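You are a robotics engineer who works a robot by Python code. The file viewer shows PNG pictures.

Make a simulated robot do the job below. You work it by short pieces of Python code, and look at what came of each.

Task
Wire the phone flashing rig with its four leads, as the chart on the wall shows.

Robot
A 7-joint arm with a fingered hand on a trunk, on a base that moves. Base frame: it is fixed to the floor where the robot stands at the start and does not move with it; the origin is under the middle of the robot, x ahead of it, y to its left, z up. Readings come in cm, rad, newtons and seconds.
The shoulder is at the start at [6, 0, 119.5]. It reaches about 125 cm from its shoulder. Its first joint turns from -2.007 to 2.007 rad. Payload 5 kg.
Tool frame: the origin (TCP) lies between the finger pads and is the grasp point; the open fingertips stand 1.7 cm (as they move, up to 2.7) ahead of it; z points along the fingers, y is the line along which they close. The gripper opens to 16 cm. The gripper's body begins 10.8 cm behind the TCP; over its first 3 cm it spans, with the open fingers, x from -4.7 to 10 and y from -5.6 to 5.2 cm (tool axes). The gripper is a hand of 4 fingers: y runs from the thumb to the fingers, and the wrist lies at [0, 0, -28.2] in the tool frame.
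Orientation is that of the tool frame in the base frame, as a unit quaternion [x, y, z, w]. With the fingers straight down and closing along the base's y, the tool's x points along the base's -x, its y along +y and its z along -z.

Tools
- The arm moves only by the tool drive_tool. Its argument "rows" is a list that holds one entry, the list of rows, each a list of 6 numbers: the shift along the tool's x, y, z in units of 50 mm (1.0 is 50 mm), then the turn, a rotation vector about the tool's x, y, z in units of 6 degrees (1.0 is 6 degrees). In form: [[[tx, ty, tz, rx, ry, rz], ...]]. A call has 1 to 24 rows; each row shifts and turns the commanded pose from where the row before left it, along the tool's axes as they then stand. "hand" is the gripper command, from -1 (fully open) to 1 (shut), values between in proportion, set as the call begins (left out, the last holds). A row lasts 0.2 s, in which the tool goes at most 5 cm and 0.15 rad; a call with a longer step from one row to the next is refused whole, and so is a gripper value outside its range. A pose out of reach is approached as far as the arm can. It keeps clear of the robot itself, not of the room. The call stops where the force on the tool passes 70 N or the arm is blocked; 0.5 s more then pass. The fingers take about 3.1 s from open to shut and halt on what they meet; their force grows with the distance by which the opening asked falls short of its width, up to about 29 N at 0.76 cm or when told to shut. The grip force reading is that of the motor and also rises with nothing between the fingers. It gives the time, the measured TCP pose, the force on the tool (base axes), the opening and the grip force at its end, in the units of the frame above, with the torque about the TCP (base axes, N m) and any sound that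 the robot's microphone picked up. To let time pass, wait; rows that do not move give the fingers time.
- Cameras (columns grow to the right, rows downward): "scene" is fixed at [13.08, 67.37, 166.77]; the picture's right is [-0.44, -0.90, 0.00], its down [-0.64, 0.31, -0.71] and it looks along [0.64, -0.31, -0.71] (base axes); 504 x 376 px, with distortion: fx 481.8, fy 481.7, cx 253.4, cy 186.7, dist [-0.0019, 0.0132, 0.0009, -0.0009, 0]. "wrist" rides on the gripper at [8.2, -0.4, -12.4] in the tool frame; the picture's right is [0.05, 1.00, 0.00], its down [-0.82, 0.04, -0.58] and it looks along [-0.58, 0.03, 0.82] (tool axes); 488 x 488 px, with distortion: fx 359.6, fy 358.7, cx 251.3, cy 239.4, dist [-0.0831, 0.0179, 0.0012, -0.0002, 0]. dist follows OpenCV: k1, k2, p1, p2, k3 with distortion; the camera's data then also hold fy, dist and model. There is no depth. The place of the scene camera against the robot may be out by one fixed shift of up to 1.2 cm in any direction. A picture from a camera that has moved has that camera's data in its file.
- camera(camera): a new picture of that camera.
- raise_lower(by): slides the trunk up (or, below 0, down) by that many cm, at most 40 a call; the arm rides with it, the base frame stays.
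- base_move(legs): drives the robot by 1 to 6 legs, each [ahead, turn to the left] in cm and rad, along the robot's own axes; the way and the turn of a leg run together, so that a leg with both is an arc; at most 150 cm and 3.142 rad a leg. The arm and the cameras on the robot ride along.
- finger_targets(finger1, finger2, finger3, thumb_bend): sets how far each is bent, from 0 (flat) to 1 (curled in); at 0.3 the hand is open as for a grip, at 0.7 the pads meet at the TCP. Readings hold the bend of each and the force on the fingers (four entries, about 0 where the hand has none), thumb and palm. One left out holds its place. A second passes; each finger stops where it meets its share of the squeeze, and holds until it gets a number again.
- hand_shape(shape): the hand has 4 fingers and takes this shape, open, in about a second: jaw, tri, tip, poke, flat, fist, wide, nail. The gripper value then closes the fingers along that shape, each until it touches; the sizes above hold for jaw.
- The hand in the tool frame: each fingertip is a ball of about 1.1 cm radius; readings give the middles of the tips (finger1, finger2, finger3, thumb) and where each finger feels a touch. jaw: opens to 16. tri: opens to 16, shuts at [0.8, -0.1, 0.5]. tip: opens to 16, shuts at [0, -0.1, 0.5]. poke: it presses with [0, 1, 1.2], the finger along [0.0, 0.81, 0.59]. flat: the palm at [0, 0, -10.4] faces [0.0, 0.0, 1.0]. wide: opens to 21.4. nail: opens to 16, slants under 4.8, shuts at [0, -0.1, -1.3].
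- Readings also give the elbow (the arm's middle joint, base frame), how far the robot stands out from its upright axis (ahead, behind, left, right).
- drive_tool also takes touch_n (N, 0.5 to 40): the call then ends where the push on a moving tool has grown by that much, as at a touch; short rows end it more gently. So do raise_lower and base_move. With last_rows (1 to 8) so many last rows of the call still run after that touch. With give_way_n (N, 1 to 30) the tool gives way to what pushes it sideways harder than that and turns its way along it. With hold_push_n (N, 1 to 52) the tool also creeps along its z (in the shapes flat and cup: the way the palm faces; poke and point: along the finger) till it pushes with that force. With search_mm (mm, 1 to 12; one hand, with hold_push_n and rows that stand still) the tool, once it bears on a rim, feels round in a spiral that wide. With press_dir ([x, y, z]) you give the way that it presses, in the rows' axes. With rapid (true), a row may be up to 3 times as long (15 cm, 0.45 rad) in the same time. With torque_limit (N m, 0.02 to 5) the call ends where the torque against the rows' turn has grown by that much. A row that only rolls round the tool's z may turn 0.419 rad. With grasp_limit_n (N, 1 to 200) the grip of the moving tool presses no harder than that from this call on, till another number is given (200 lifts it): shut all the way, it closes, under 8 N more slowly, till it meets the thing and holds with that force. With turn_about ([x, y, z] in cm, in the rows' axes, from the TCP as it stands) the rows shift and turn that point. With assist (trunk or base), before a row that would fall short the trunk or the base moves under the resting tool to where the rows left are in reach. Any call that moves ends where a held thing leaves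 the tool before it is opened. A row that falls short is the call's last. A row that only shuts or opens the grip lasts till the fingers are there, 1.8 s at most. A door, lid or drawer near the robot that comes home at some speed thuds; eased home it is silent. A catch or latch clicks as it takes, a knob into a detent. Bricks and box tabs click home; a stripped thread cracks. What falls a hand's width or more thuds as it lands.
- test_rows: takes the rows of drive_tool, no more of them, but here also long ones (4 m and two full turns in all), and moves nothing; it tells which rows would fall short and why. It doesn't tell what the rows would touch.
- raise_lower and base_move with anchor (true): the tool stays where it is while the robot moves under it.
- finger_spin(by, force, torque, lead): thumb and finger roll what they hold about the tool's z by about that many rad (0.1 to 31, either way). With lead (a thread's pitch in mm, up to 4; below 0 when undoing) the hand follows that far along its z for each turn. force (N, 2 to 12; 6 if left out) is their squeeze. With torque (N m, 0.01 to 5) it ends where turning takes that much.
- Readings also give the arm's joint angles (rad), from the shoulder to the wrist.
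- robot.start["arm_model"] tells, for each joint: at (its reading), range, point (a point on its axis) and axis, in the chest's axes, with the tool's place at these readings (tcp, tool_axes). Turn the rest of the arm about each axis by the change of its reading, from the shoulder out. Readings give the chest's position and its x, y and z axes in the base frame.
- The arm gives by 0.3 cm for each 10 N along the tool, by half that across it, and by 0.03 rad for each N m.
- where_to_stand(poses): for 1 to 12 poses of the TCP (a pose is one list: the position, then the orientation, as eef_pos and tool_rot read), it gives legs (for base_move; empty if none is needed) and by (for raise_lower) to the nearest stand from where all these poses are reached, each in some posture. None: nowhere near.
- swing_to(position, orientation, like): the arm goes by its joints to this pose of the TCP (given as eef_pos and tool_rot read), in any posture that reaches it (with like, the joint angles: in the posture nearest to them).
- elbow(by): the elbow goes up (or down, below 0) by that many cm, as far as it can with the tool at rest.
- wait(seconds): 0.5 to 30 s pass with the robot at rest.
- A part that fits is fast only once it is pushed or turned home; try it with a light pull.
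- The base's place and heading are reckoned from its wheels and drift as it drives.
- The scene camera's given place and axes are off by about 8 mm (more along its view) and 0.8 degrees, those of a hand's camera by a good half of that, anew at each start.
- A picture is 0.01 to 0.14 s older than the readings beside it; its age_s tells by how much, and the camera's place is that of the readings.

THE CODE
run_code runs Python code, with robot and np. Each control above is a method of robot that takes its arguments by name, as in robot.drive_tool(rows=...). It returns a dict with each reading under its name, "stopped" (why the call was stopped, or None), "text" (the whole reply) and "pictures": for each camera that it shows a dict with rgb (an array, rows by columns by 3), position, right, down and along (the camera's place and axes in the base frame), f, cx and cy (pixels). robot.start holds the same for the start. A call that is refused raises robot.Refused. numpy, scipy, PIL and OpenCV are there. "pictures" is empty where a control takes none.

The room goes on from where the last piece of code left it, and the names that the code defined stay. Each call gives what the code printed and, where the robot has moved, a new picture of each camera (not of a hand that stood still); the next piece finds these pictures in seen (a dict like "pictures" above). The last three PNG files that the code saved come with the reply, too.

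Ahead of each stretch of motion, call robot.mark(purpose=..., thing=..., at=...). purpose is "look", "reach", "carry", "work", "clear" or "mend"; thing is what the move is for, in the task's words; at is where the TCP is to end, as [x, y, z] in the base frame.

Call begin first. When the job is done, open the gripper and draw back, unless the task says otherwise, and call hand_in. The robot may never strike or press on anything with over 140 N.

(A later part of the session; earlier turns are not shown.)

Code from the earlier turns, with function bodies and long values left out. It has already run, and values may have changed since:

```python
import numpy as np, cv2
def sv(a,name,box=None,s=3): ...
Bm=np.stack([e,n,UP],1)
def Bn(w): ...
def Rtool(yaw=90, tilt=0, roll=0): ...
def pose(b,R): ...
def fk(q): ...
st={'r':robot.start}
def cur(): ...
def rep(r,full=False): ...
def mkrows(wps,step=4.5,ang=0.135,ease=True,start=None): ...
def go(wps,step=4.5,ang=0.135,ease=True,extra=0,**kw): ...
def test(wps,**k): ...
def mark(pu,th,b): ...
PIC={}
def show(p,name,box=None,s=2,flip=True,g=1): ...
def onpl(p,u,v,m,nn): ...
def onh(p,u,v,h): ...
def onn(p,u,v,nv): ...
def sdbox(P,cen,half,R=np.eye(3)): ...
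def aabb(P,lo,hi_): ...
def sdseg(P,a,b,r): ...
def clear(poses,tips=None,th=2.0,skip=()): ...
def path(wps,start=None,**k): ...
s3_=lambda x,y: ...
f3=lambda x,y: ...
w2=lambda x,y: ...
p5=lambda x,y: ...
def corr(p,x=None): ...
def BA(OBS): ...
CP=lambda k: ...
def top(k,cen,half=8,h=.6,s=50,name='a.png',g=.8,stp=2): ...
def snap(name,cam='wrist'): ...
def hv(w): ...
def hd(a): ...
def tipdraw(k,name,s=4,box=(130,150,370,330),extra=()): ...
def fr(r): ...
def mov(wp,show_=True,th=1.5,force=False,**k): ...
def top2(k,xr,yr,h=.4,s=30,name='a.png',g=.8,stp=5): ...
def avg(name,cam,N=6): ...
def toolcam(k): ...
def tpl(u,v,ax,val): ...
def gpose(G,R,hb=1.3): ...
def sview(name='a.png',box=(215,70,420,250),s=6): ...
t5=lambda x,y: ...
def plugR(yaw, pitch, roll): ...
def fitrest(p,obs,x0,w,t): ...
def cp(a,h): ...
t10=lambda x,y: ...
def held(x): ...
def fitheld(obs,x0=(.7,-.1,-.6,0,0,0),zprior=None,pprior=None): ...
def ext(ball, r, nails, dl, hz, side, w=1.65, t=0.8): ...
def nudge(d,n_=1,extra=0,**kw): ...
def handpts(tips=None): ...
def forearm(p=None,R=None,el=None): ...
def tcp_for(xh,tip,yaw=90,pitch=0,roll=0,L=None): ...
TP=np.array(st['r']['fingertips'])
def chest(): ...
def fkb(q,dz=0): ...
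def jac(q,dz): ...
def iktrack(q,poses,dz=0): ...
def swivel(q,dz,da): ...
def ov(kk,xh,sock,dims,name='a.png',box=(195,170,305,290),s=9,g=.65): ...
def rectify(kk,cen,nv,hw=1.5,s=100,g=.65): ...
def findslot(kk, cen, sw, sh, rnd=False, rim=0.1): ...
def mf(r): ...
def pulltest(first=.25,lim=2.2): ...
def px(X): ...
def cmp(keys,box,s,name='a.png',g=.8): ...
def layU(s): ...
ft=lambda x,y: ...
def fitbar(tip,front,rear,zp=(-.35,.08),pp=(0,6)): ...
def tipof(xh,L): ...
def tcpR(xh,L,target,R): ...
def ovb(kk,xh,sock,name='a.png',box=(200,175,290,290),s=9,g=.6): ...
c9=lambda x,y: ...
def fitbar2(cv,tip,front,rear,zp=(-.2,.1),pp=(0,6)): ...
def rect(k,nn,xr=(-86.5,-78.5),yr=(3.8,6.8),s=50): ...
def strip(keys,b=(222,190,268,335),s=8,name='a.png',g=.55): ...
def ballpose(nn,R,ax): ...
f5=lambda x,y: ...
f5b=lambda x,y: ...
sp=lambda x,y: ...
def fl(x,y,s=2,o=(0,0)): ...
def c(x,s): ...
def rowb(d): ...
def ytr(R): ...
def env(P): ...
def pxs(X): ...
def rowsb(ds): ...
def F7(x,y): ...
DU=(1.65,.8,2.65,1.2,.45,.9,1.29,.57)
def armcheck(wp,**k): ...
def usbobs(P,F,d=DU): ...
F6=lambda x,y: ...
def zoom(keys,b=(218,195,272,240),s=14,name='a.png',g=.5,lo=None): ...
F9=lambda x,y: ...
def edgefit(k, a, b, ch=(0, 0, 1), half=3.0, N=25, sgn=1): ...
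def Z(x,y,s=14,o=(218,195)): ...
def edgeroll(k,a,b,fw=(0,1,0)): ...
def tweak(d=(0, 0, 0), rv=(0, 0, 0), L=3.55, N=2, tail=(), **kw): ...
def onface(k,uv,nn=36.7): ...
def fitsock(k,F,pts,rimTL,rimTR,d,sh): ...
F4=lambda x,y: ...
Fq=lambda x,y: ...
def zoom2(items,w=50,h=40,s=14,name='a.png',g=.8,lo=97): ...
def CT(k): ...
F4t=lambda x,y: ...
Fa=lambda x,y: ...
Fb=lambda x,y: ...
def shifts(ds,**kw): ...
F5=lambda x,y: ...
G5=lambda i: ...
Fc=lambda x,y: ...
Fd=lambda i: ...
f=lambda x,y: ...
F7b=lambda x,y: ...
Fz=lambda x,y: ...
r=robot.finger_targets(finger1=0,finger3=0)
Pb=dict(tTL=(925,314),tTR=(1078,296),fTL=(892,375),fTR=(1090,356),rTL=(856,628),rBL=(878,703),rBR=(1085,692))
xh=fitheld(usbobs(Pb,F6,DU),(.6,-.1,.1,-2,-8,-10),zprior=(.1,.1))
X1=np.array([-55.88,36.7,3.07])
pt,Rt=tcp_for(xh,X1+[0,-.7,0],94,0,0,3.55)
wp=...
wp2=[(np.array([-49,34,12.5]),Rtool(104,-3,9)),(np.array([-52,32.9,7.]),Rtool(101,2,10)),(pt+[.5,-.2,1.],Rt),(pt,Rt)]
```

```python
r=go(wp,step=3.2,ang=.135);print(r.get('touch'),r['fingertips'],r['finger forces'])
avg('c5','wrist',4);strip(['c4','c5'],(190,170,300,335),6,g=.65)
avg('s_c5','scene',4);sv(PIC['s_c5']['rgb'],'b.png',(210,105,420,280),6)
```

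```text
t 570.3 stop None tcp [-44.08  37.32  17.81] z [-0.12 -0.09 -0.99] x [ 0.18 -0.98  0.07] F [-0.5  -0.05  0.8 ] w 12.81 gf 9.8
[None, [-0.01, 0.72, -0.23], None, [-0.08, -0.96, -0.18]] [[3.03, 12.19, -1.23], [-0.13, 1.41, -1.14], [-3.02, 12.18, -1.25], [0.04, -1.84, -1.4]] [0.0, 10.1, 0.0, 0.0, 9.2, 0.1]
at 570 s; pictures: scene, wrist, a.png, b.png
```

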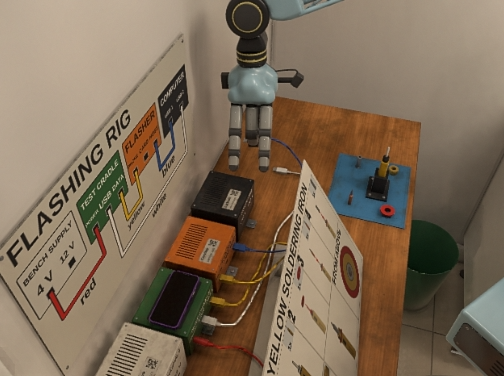

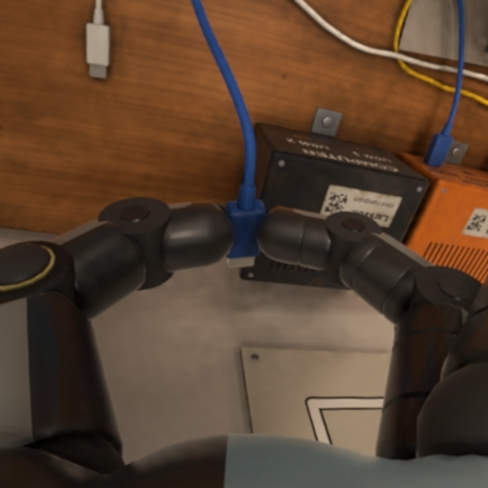

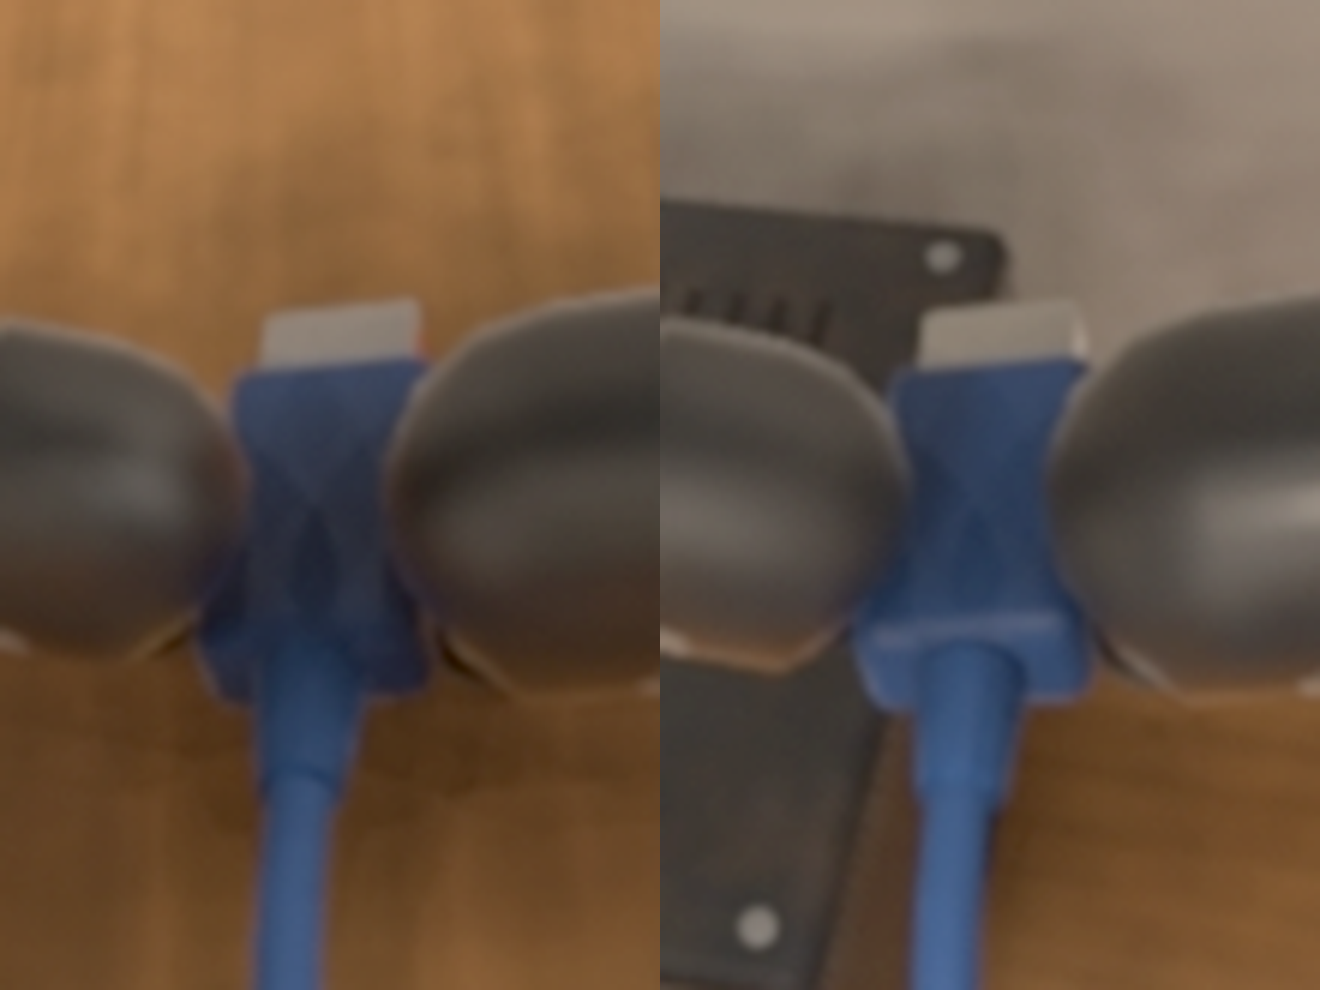

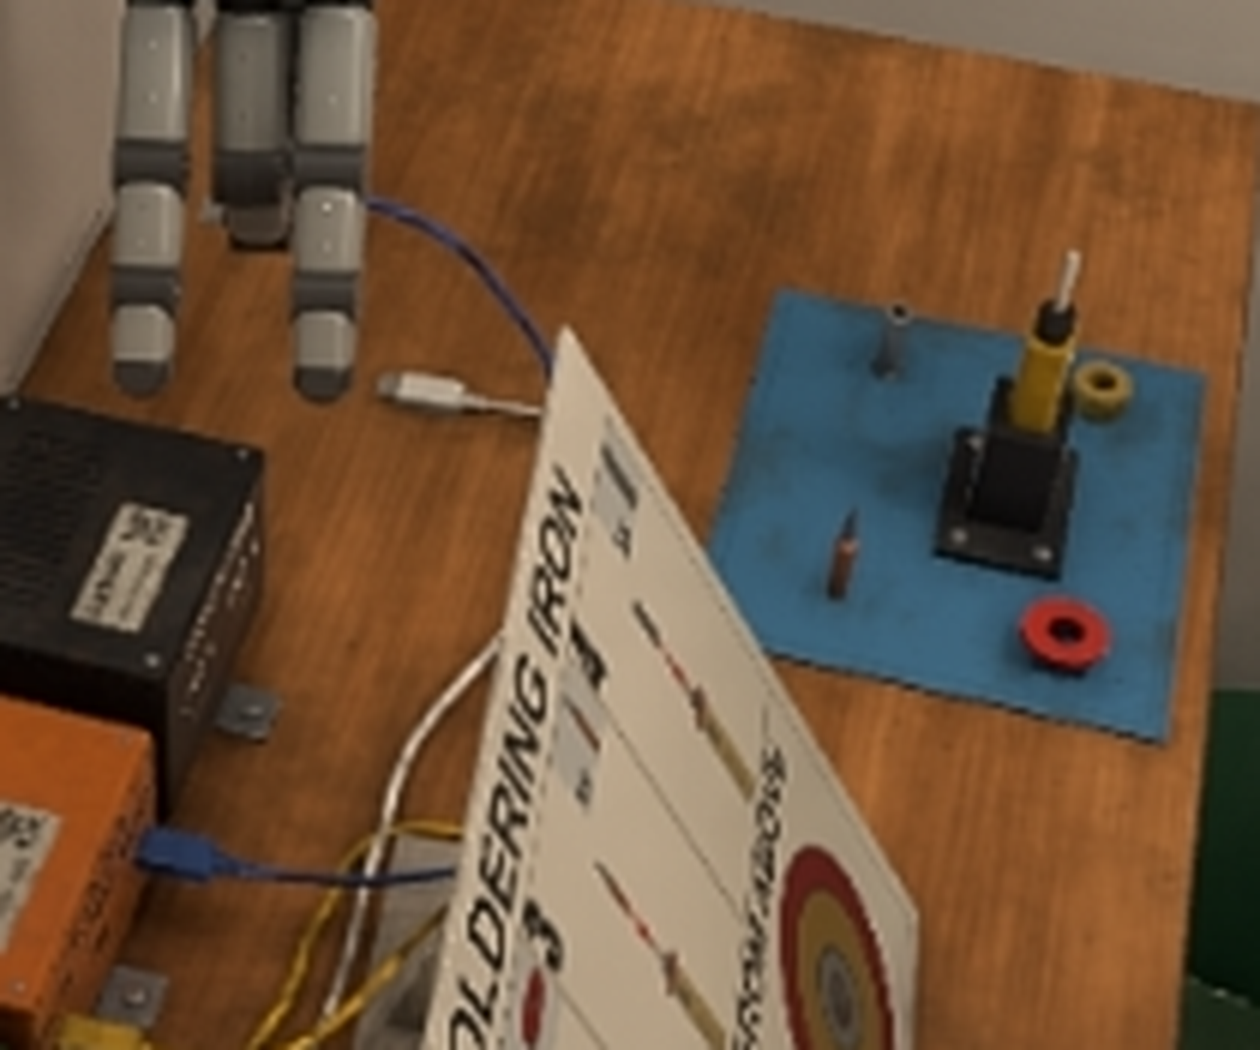

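```python
Pb=dict(tTL=(923,312),tTR=(1075,297),fTL=(892,375),fTR=(1088,356),rTL=(855,632),rTR=(1092,612),rBL=(876,710),rBR=(1086,697))
xh=fitheld(usbobs(Pb,F6,DU),xh,zprior=(.15,.1));print(tipof(xh,3.55))
pt,Rt=tcp_for(xh,X1+[0,-.8,0],93.5,0,0,3.55);print(pt,ytr(Rt))
wp2=[(np.array([-50,34.3,13.]),Rtool(102,-3,9)),(np.array([-53.5,32.9,7.]),Rtool(99,3,10)),(pt+[.2,-.1,1.],Rt),(pt,Rt)]
r=mov(wp2,step=2.4,ang=.1)
if r:
    print(r.get('touch'),r['finger forces'],r['fingertips'])
    avg('c6','wrist',8);ov('c6',xh,X1,DU,box=(190,170,310,300),s=7,g=.55)
```

```text
held [  0.47  -0.21   0.3   -1.15 -10.1  -10.96] sd [0.05 0.01 0.09 0.37 0.6  0.97] rms 1.0431188058972511
[-3.03 -0.28  0.93]
[-55.83  32.75   3.48] [94.65 10.31 10.76]
clear {'flasher': (1.06, 'f3', 30)}
t 572.8 stop None tcp [-55.76  32.93   3.51] z [-0.2   0.16 -0.97] x [ 0.05 -0.98 -0.17] F [0.08 0.21 0.3 ] w 12.81 gf 9.7
[None, [0.02, 0.71, -0.25], None, [0.03, -0.93, -0.23]] [0.0, 10.1, 0.0, 0.0, 9.1, 0.1] [[3.03, 12.19, -1.23], [-0.03, 1.28, -1.07], [-3.02, 12.18, -1.25], [0.04, -1.84, -1.4]]
at 573 s; pictures: scene, wrist, a.png
```

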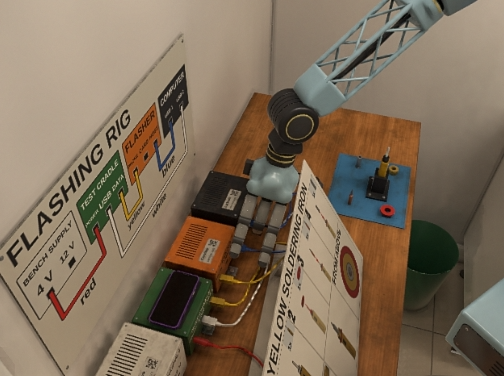

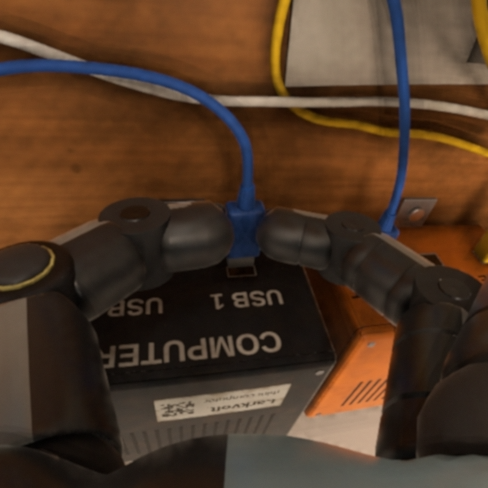

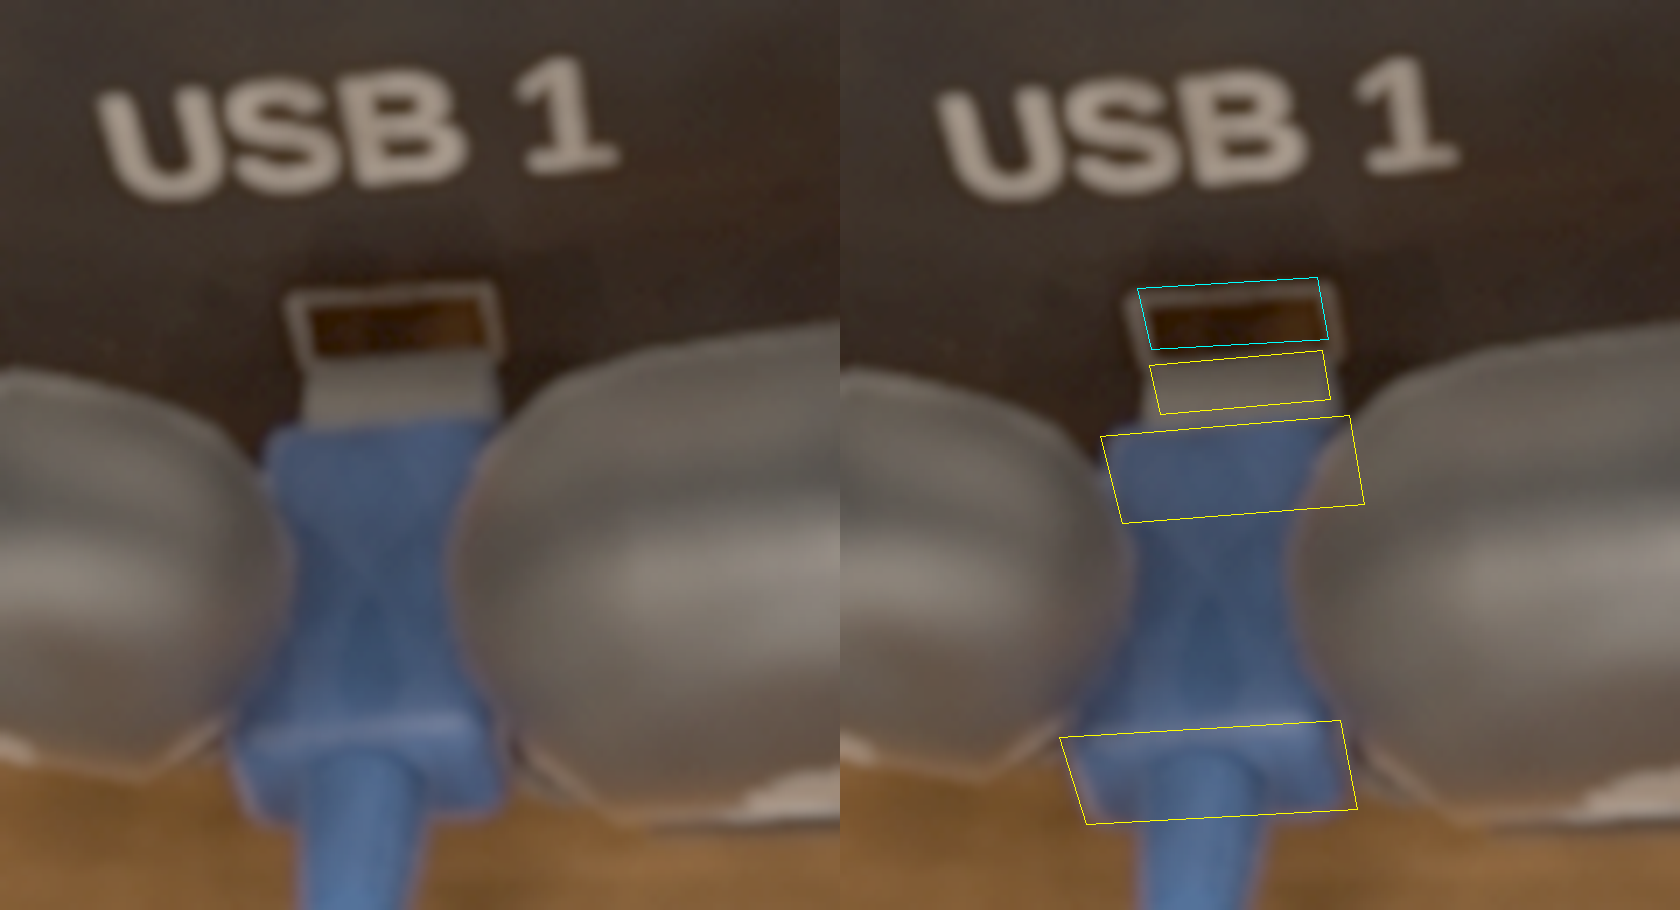

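```python
zoom(['c6'],b=(222,202,272,240),s=22,g=.7,lo=97)
p,R=cur();Rb=Bm.T@R@held(xh)[1];tp=p+Bm.T@R@tipof(xh,3.55);print('tip',tp,Rb[:,0],ytr(R))
a,b,s_=edgefit('c6',f(315,428),f(470,417),ch=(-1,0,1),sgn=1,half=2.5);print('body front',a,b,s_,edgeroll('c6',a,b,Rb[:,0]))
a,b,s_=edgefit('c6',f(330,360),f(470,351),ch=(0,.5,1),sgn=1,half=2.);print('nose',a,b,s_,edgeroll('c6',a,b,Rb[:,0]))
a,b,s_=edgefit('c6',f(320,305),f(470,296),ch=(1,1,1),sgn=-1,half=2);print('rim',a,b,s_,edgeroll('c6',a,b))
TL=onface('c6',F7b(281,291));TR=onface('c6',F7b(497,279));S=(TL+TR)/2-[0,0,.285+.11];print(TL,TR,S)
print('nose corners',onface('c6',F7b(310,361),tp[1]-.04),onface('c6',F7b(485,349),tp[1]+.04))
```

```text
tip [-55.82  36.08   3.09] [-0.06  1.   -0.  ] [94.7  10.14 11.09]
body front [234.52 230.9 ] [256.63 228.88] 0.08647834750223225 0.04580518013937102
nose [236.67 221.31] [256.64 219.64] 0.061284071066735474 -0.8309346943591944
rim [235.24 213.48] [256.66 212.1 ] 0.09403878051322916 0.3537049544865723
[-56.64  36.7    3.34] [-55.1   36.7    3.33] [-55.87  36.7    2.94]
nose corners [-56.36  36.04   3.23] [-55.15  36.12   3.19]
at 573 s; pictures: a.png
```

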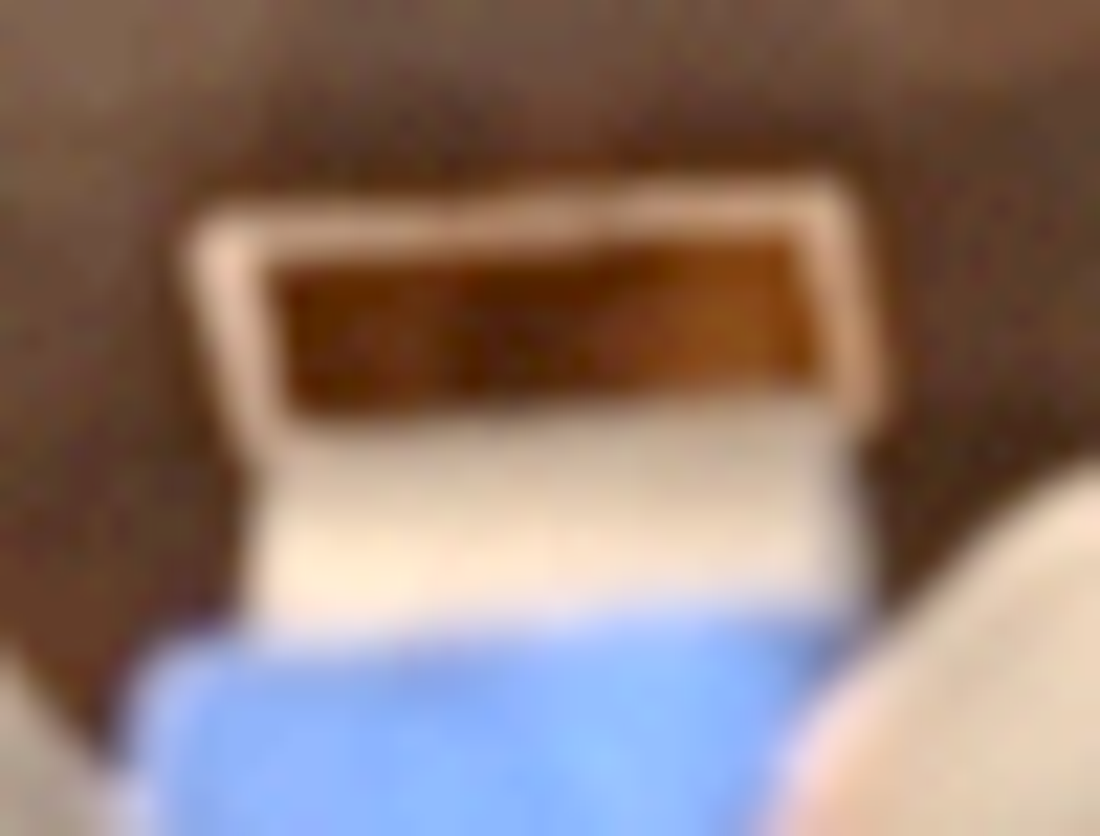

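```python
r=tweak((-.07,.42,-.08),(0,-.5,0),L=3.55,N=2,touch_n=3)
avg('c7','wrist',8);zoom(['c6','c7'],b=(222,202,272,240),s=19,g=.7,lo=97)
p,R=cur();print('tip',p+Bm.T@R@tipof(xh,3.55),r.get('touch'))
```

```text
t 573.5 stop None tcp [-55.85  33.12   3.5 ] z [-0.2   0.16 -0.97] x [ 0.05 -0.98 -0.18] F [ 0.92 -0.11  0.3 ] w 12.81 gf 9.5
tip [-55.9   36.27   3.08] [None, [0.04, 0.7, -0.23], None, [0.01, -1.04, -0.18]]
at 574 s; pictures: scene, wrist, a.png
```

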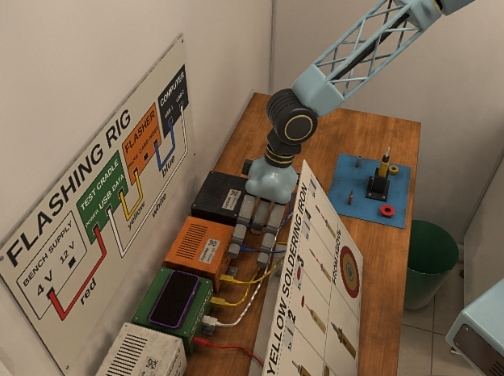

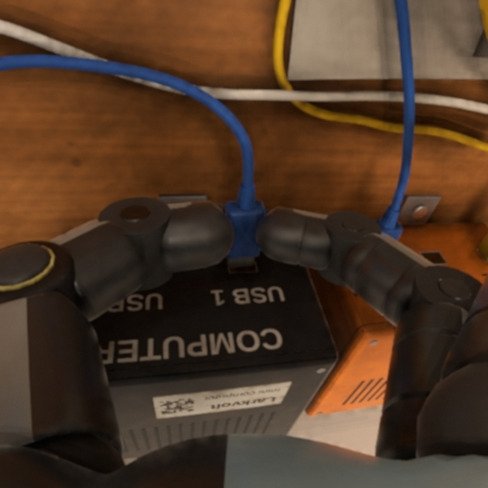

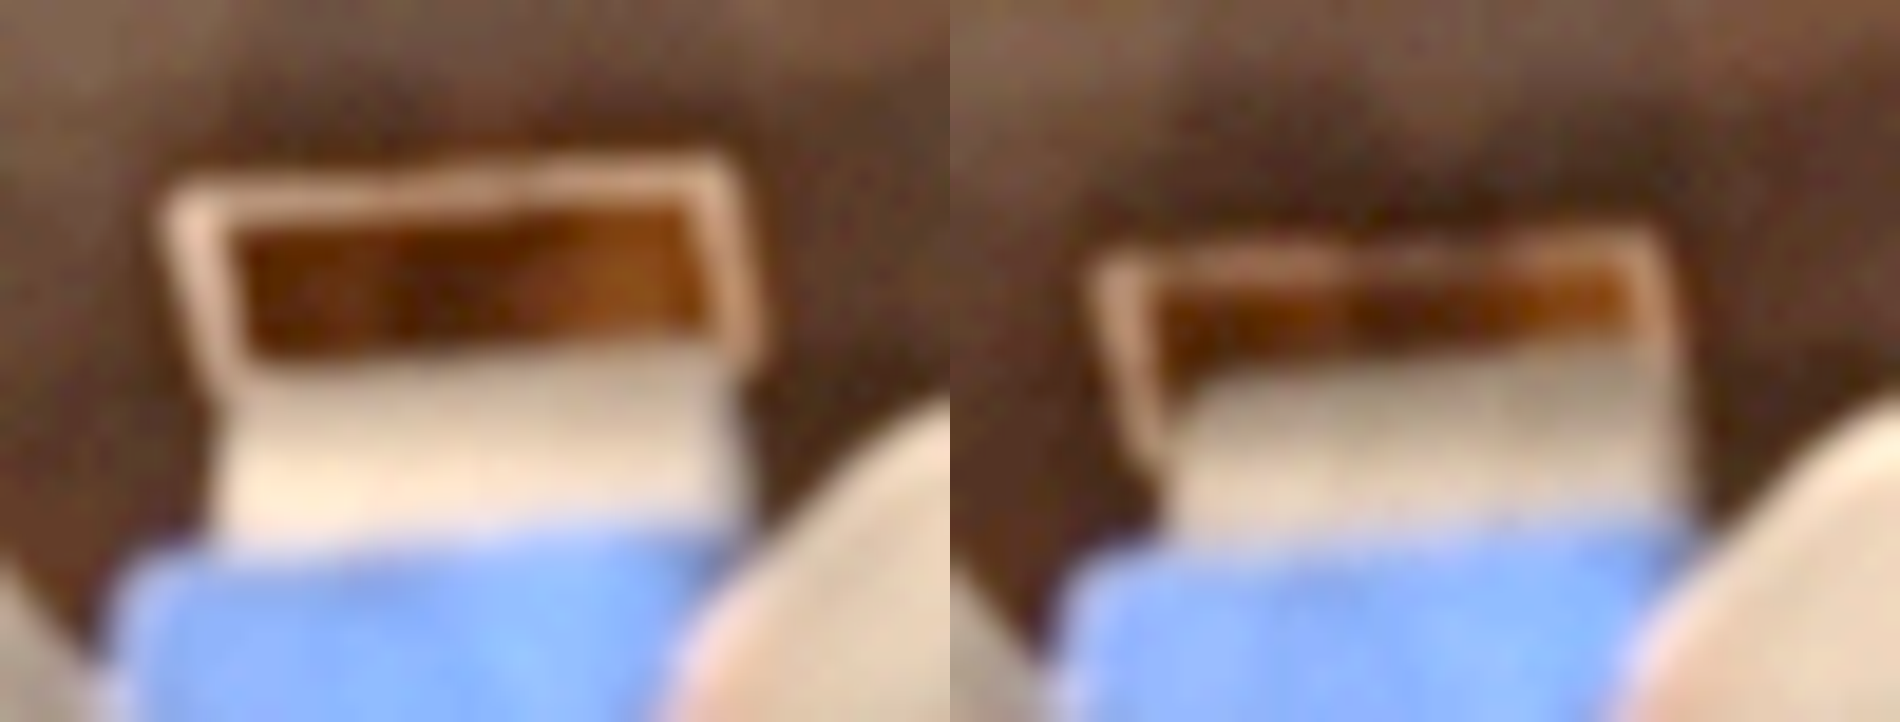

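```python
Fz=lambda x,y:(487-(222+(x-950)/19-.5),487-(202+y/19-.5))
TL=onface('c7',Fz(1143,292));TR=onface('c7',Fz(1632,260));print(TL,TR,(TL+TR)/2)
for nn in(36.27,36.4,36.5):
    a=onface('c7',Fz(1180,376),nn-.04);b=onface('c7',Fz(1650,337),nn+.04);print(nn,a,b,(a+b)/2)
Rb=Bm.T@R@held(xh)[1]
a,b,s_=edgefit('c7',f(315,428),f(470,417),ch=(-1,0,1),sgn=1,half=2.5);print('body front',edgeroll('c7',a,b,Rb[:,0]))
a,b,s_=edgefit('c7',f(330,360),f(470,351),ch=(0,.5,1),sgn=1,half=2.);print('nose',edgeroll('c7',a,b,Rb[:,0]))
```

```text
[-56.53  36.7    3.25] [-55.25  36.7    3.27] [-55.89  36.7    3.26]
36.27 [-56.34  36.23   3.35] [-55.16  36.31   3.34] [-55.75  36.27   3.34]
36.4 [-56.38  36.36   3.24] [-55.18  36.44   3.23] [-55.78  36.4    3.23]
36.5 [-56.41  36.46   3.16] [-55.2   36.54   3.14] [-55.81  36.5    3.15]
body front 0.06712787878968285
nose 2.0648429126384977
at 574 s; pictures: none, as the robot has not moved
```

```python
mark('work','blue lead into COMPUTER USB 1',cur()[0]+[0,1.2,0])
r=shifts([(-.11,.1,-.02),(0,.14,0),(0,.14,0),(0,.14,0),(0,.14,0)],touch_n=3)
print(r.get('touch'),r['finger forces'])
avg('c8','wrist',8);zoom(['c7','c8'],b=(222,202,272,240),s=19,g=.7,lo=97)
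```

```text
t 575.3 stop stopped in row 5: the force on the tool changed by as much as was asked; the commanded pose now lies on the row's line, as far along as the tool got tcp [-55.98  33.67   3.3 ] z [-0.2   0.16 -0.97] x [ 0.05 -0.98 -0.18] F [-0.55  0.3  -0.6 ] w 12.81 gf 9.6
[None, [0.0, 0.75, -0.13], None, [-0.07, -1.0, -0.24]] [0.0, 10.3, 0.0, 0.0, 9.4, 0.0]
at 575 s; pictures: scene, wrist, a.png
```

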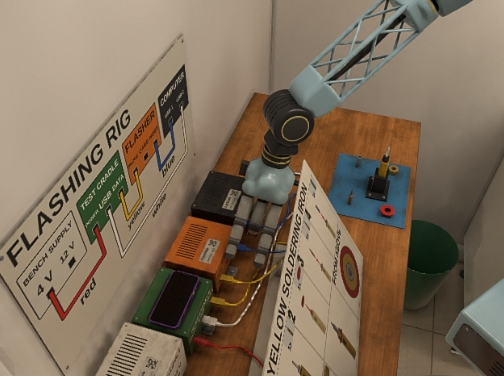

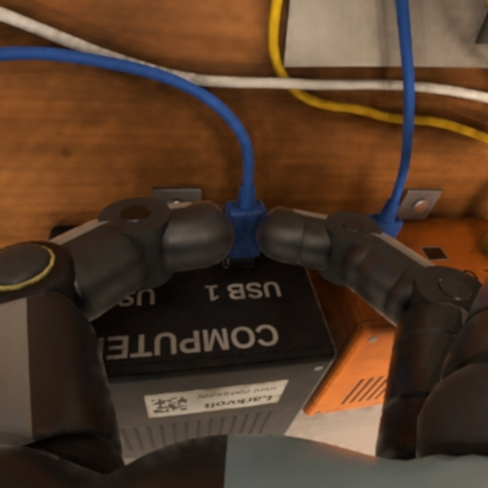

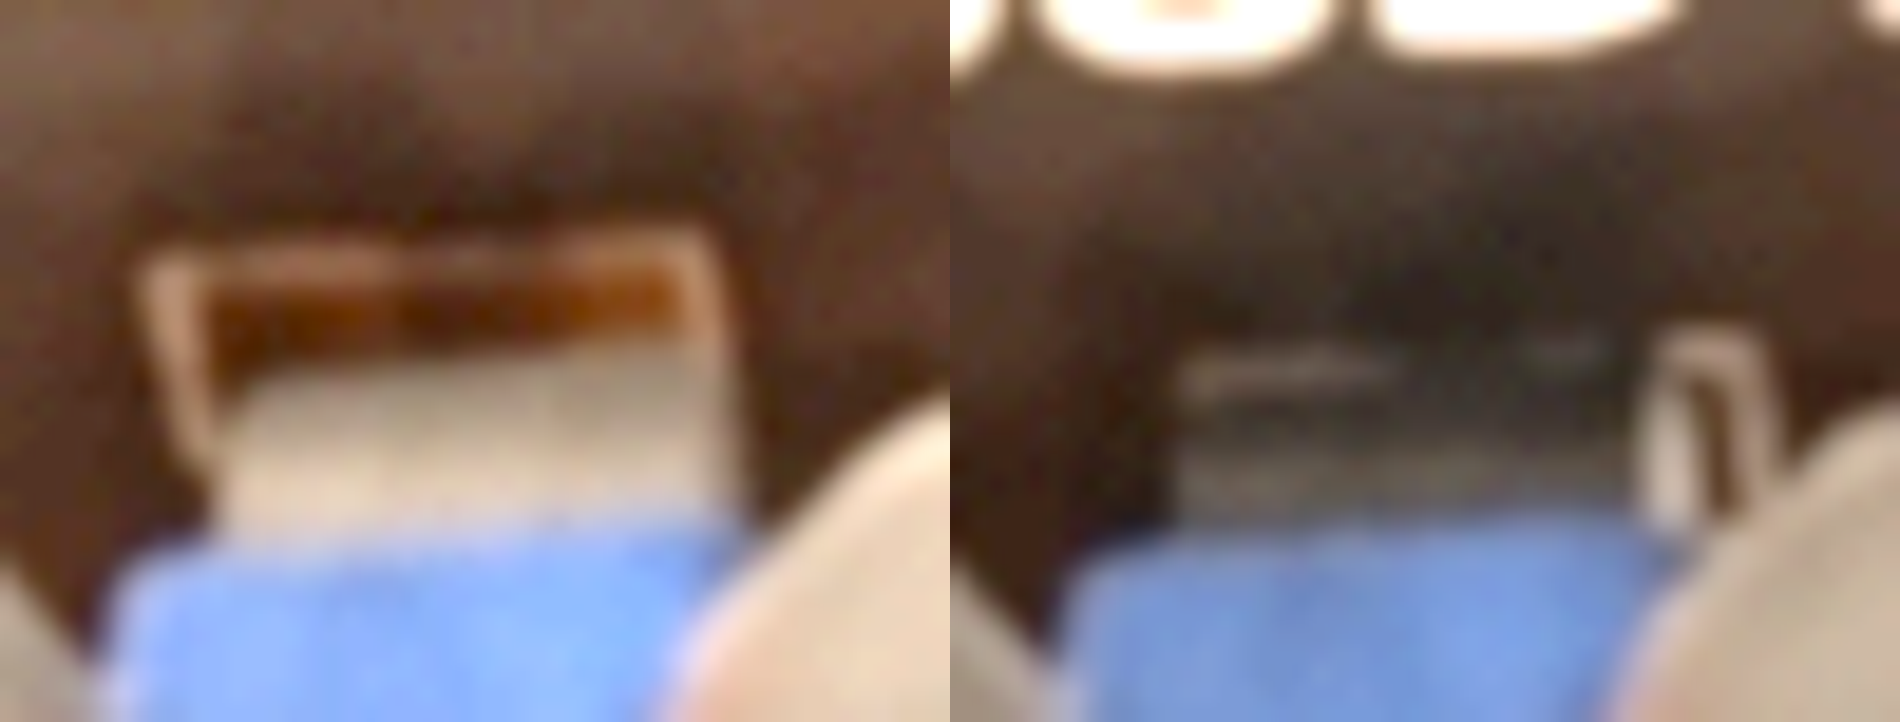

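```python
zoom(['c7','c8'],b=(222,208,272,240),s=19,g=.6,lo=75)
# slot position from the label, by matching the USB 1 lettering between the two pictures
A=PIC['c7']['rgb'][::-1,::-1].astype(np.float32).mean(2);B=PIC['c8']['rgb'][::-1,::-1].astype(np.float32).mean(2)
up=8;Au=cv2.resize(A[176:206,200:284],None,fx=up,fy=up,interpolation=cv2.INTER_CUBIC);Bu=cv2.resize(B[170:216,192:294],None,fx=up,fy=up,interpolation=cv2.INTER_CUBIC)
m=cv2.matchTemplate(Bu,Au,cv2.TM_CCOEFF_NORMED);j,i=np.unravel_index(m.argmax(),m.shape);print('shift px',i/up-8,j/up-6,m.max())
```

```text
shift px 4.5 4.75 0.9491512
at 575 s; pictures: a.png
```

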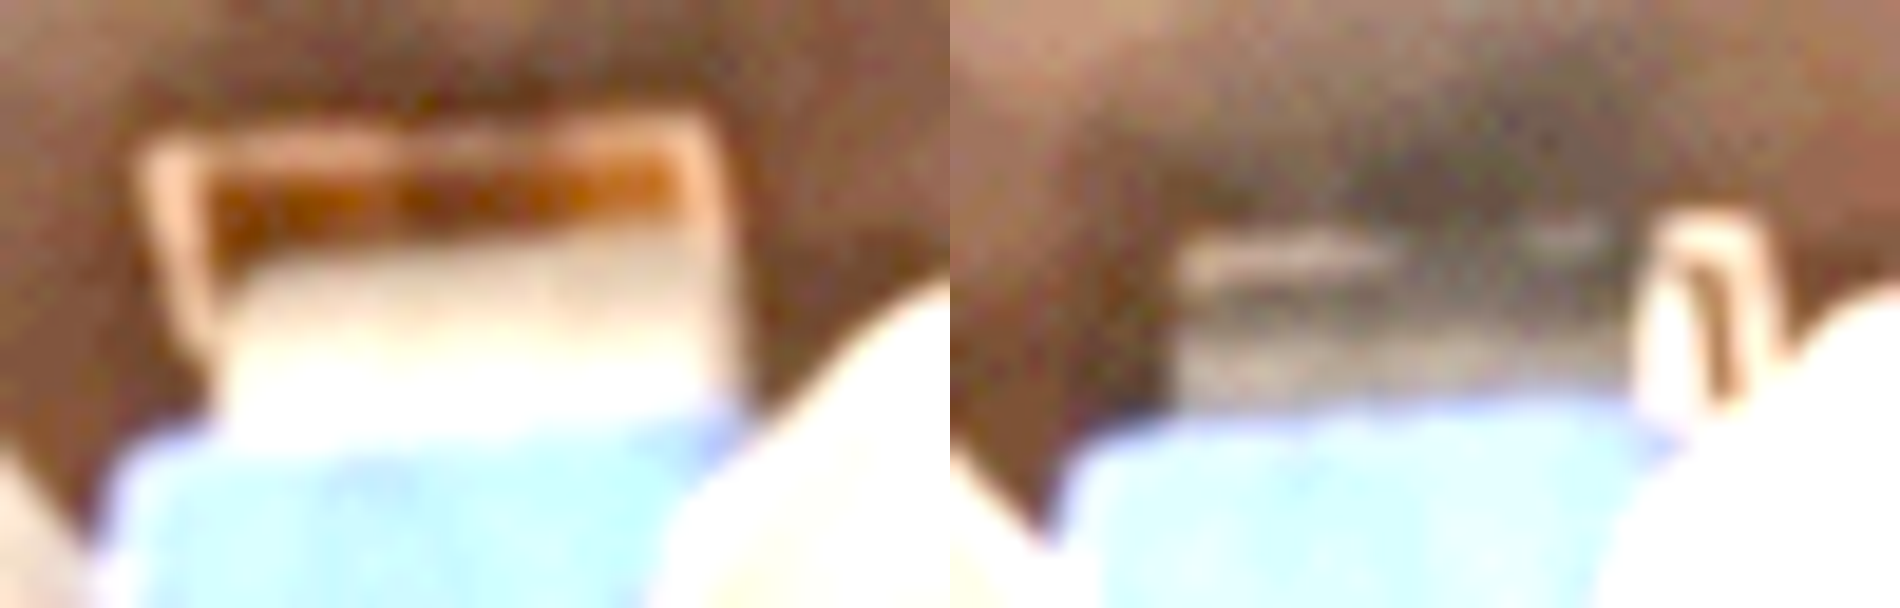

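```python
r=shifts([(.15,-.04,-.13),(0,0,0),(0,.12,0),(0,.12,0),(0,.12,0),(0,.12,0)],touch_n=3)
print(r.get('touch'),r['finger forces'])
avg('c9','wrist',8);zoom(['c8','c9'],b=(222,208,272,240),s=19,g=.6,lo=85)
```

```text
t 577.1 stop stopped in row 6: the force on the tool changed by as much as was asked; the commanded pose now lies on the row's line, as far along as the tool got tcp [-55.96  33.89   3.17] z [-0.2   0.16 -0.97] x [ 0.05 -0.98 -0.17] F [-0.27  0.43  0.8 ] w 12.8 gf 10.2
[None, [-0.11, 0.6, -0.2], [-4.02, 12.11, -1.0], [-0.13, -0.97, -0.19]] [0.0, 10.2, 0.4, 0.0, 9.4, 0.0]
at 577 s; pictures: scene, wrist, a.png
```

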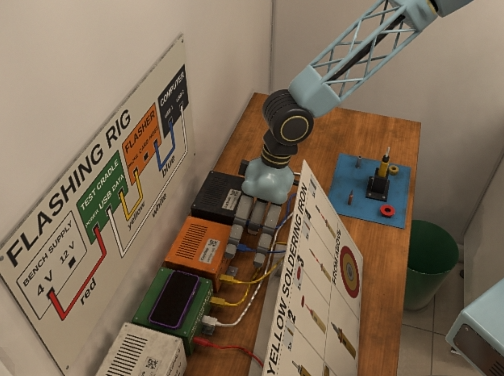

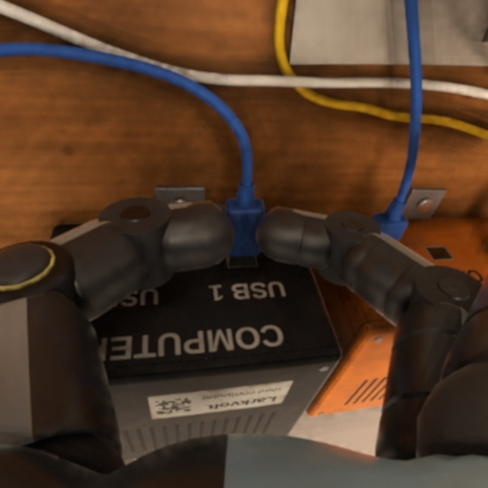

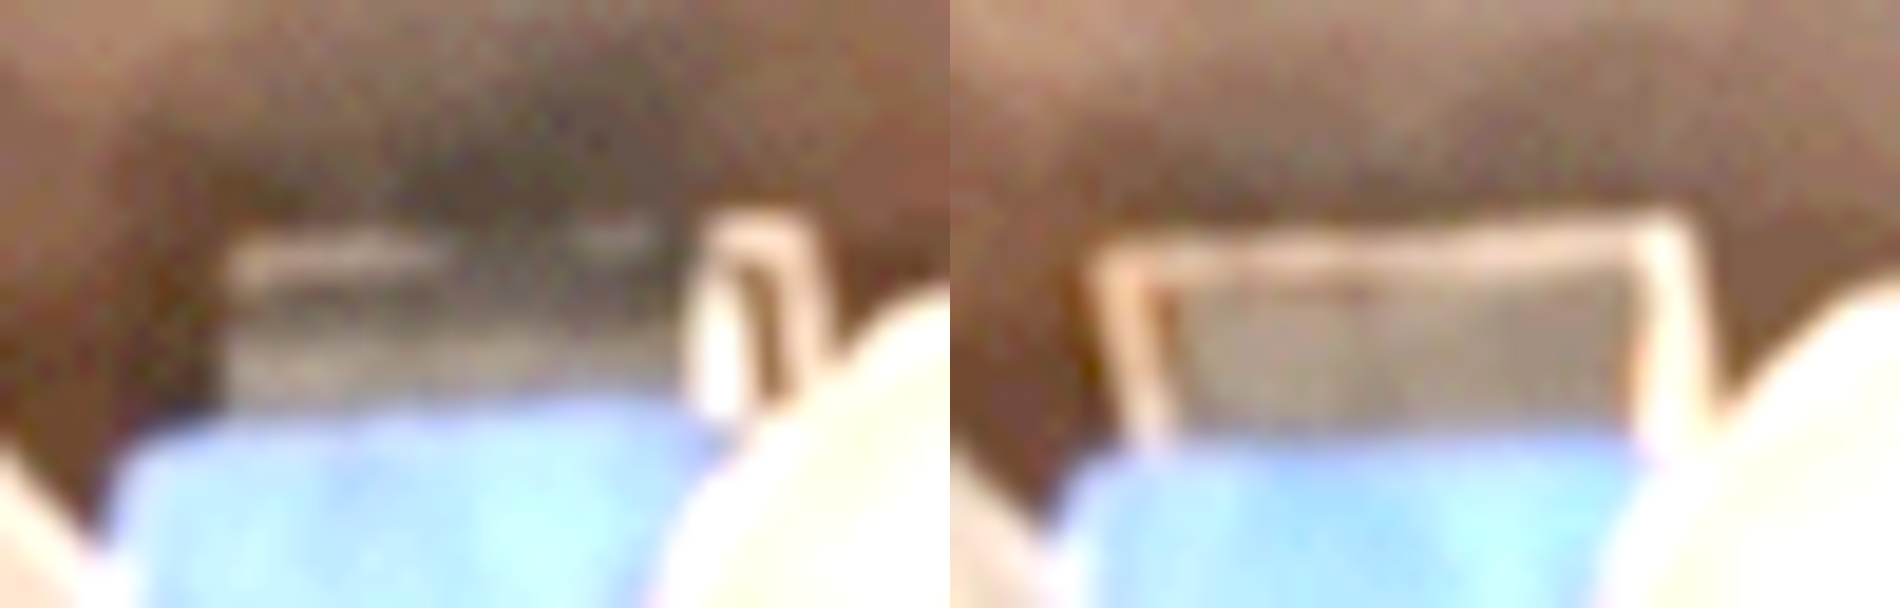

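```python
zoom(['c7','c9'],b=(213,208,278,305),s=11,g=.6,lo=97)
p,R=cur();print(ytr(R),'f3',p+Bm.T@R@np.array(st['r']['fingertips'][2]),'touch',p+Bm.T@R@np.array(st['r']['touch'][2]))
Rb=Bm.T@R@held(xh)[1]
a,b,s_=edgefit('c9',f(315,438),f(470,432),ch=(-1,0,1),sgn=1,half=2.5);print('body front',a,b,edgeroll('c9',a,b,Rb[:,0]))
```

```text
[94.77 10.2  10.67] f3 [-67.79  35.66   7.16] touch [-67.82  36.69   7.08]
body front [234.49 231.73] [256.64 231.01] -3.8712940143537806
at 577 s; pictures: a.png
```

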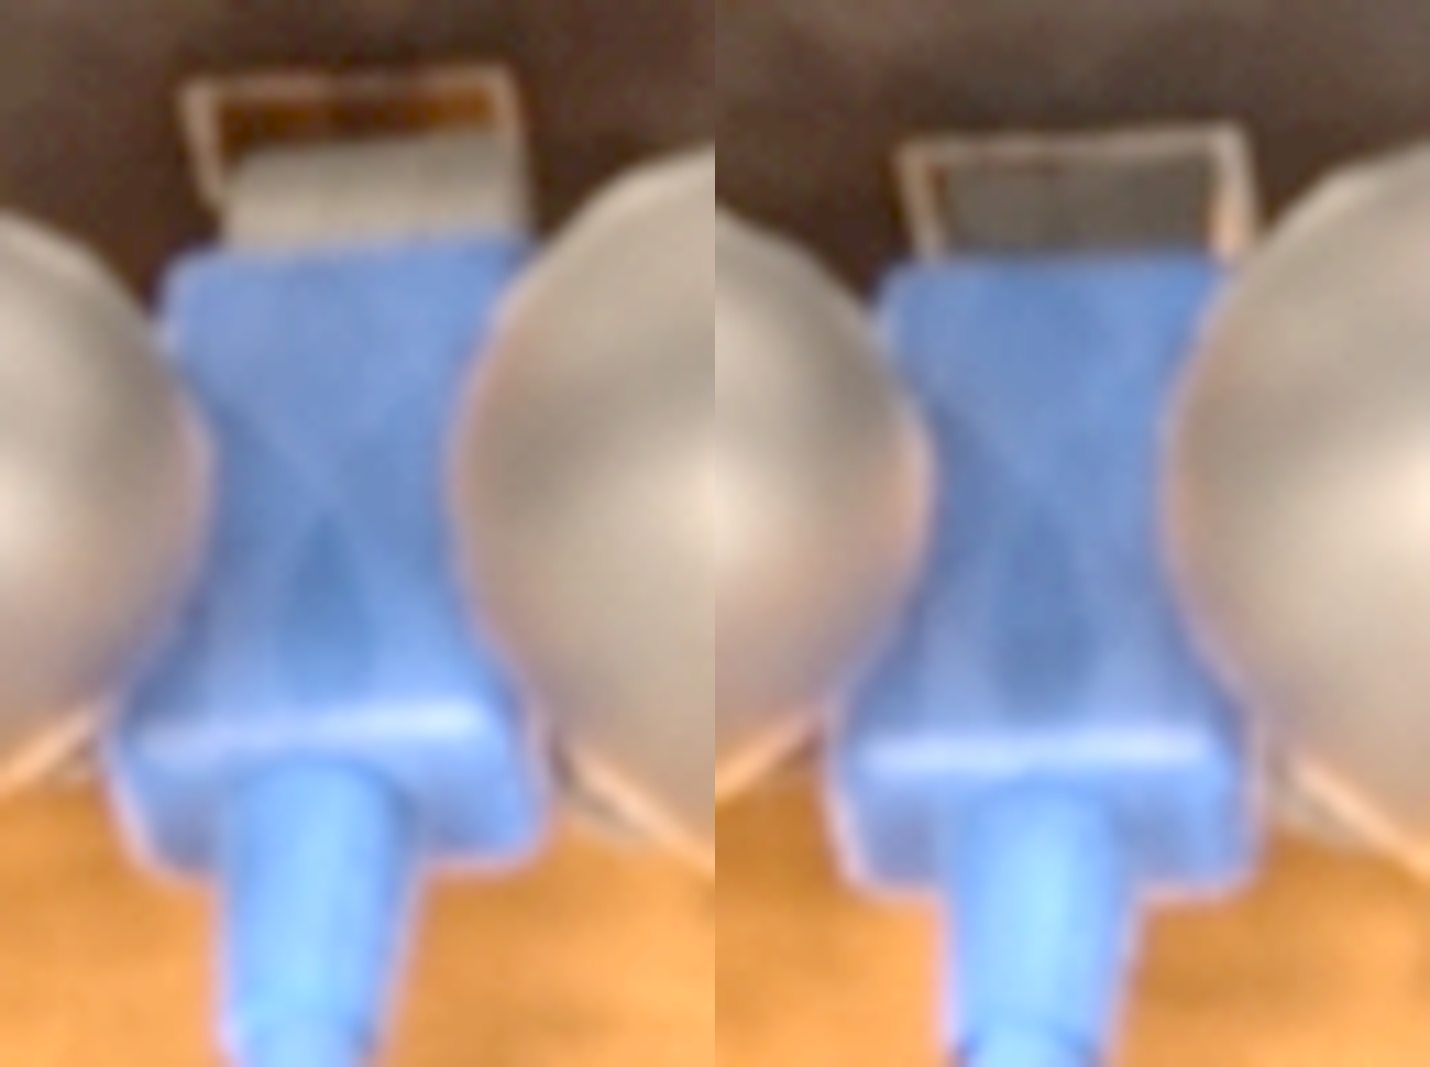

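```python
Fe=lambda x,y:(487-(213+(x-715)/11-.5),487-(208+y/11-.5))
xh=fitheld(usbobs(dict(tTL=(945,178),tTR=(1222,160),fTL=(880,268),fTR=(1240,250),rTL=(828,752),rTR=(1255,742),rBL=(845,895),rBR=(1250,890)),Fe,DU),xh,zprior=(.25,.1))
r=tweak((0,0,0),(0,-3.9,2.9),L=3.55,N=2,touch_n=4)
print(r.get('touch'),r['finger forces'],ytr(cur()[1]))
avg('c10','wrist',8);zoom(['c9','c10'],b=(222,208,272,240),s=19,g=.6,lo=85)
p,R=cur();Rb=Bm.T@R@held(xh)[1]
a,b,s_=edgefit('c10',f(315,438),f(470,432),ch=(-1,0,1),sgn=1,half=2.5);print('body front',a,b,edgeroll('c10',a,b,Rb[:,0]),Rb[:,0])
```

```text
held [  0.52  -0.21   0.36  -0.57 -10.19  -6.91] sd [0.05 0.01 0.09 0.38 0.61 0.99] rms 0.9824393649002201
t 577.9 stop None tcp [-55.81  34.06   3.36] z [-0.13  0.15 -0.98] x [ 0.11 -0.98 -0.16] F [ 0.85 -1.8  -1.7 ] w 12.8 gf 10.4
[None, [-0.08, 0.6, -0.14], None, [-0.18, -0.99, -0.21]] [0.0, 9.8, 0.0, 0.0, 10.3, 0.0] [97.64  9.5   6.34]
body front [234.49 231.89] [256.64 231.23] -0.05857171610556336 [-0.12  0.99 -0.01]
at 578 s; pictures: scene, wrist, a.png
```

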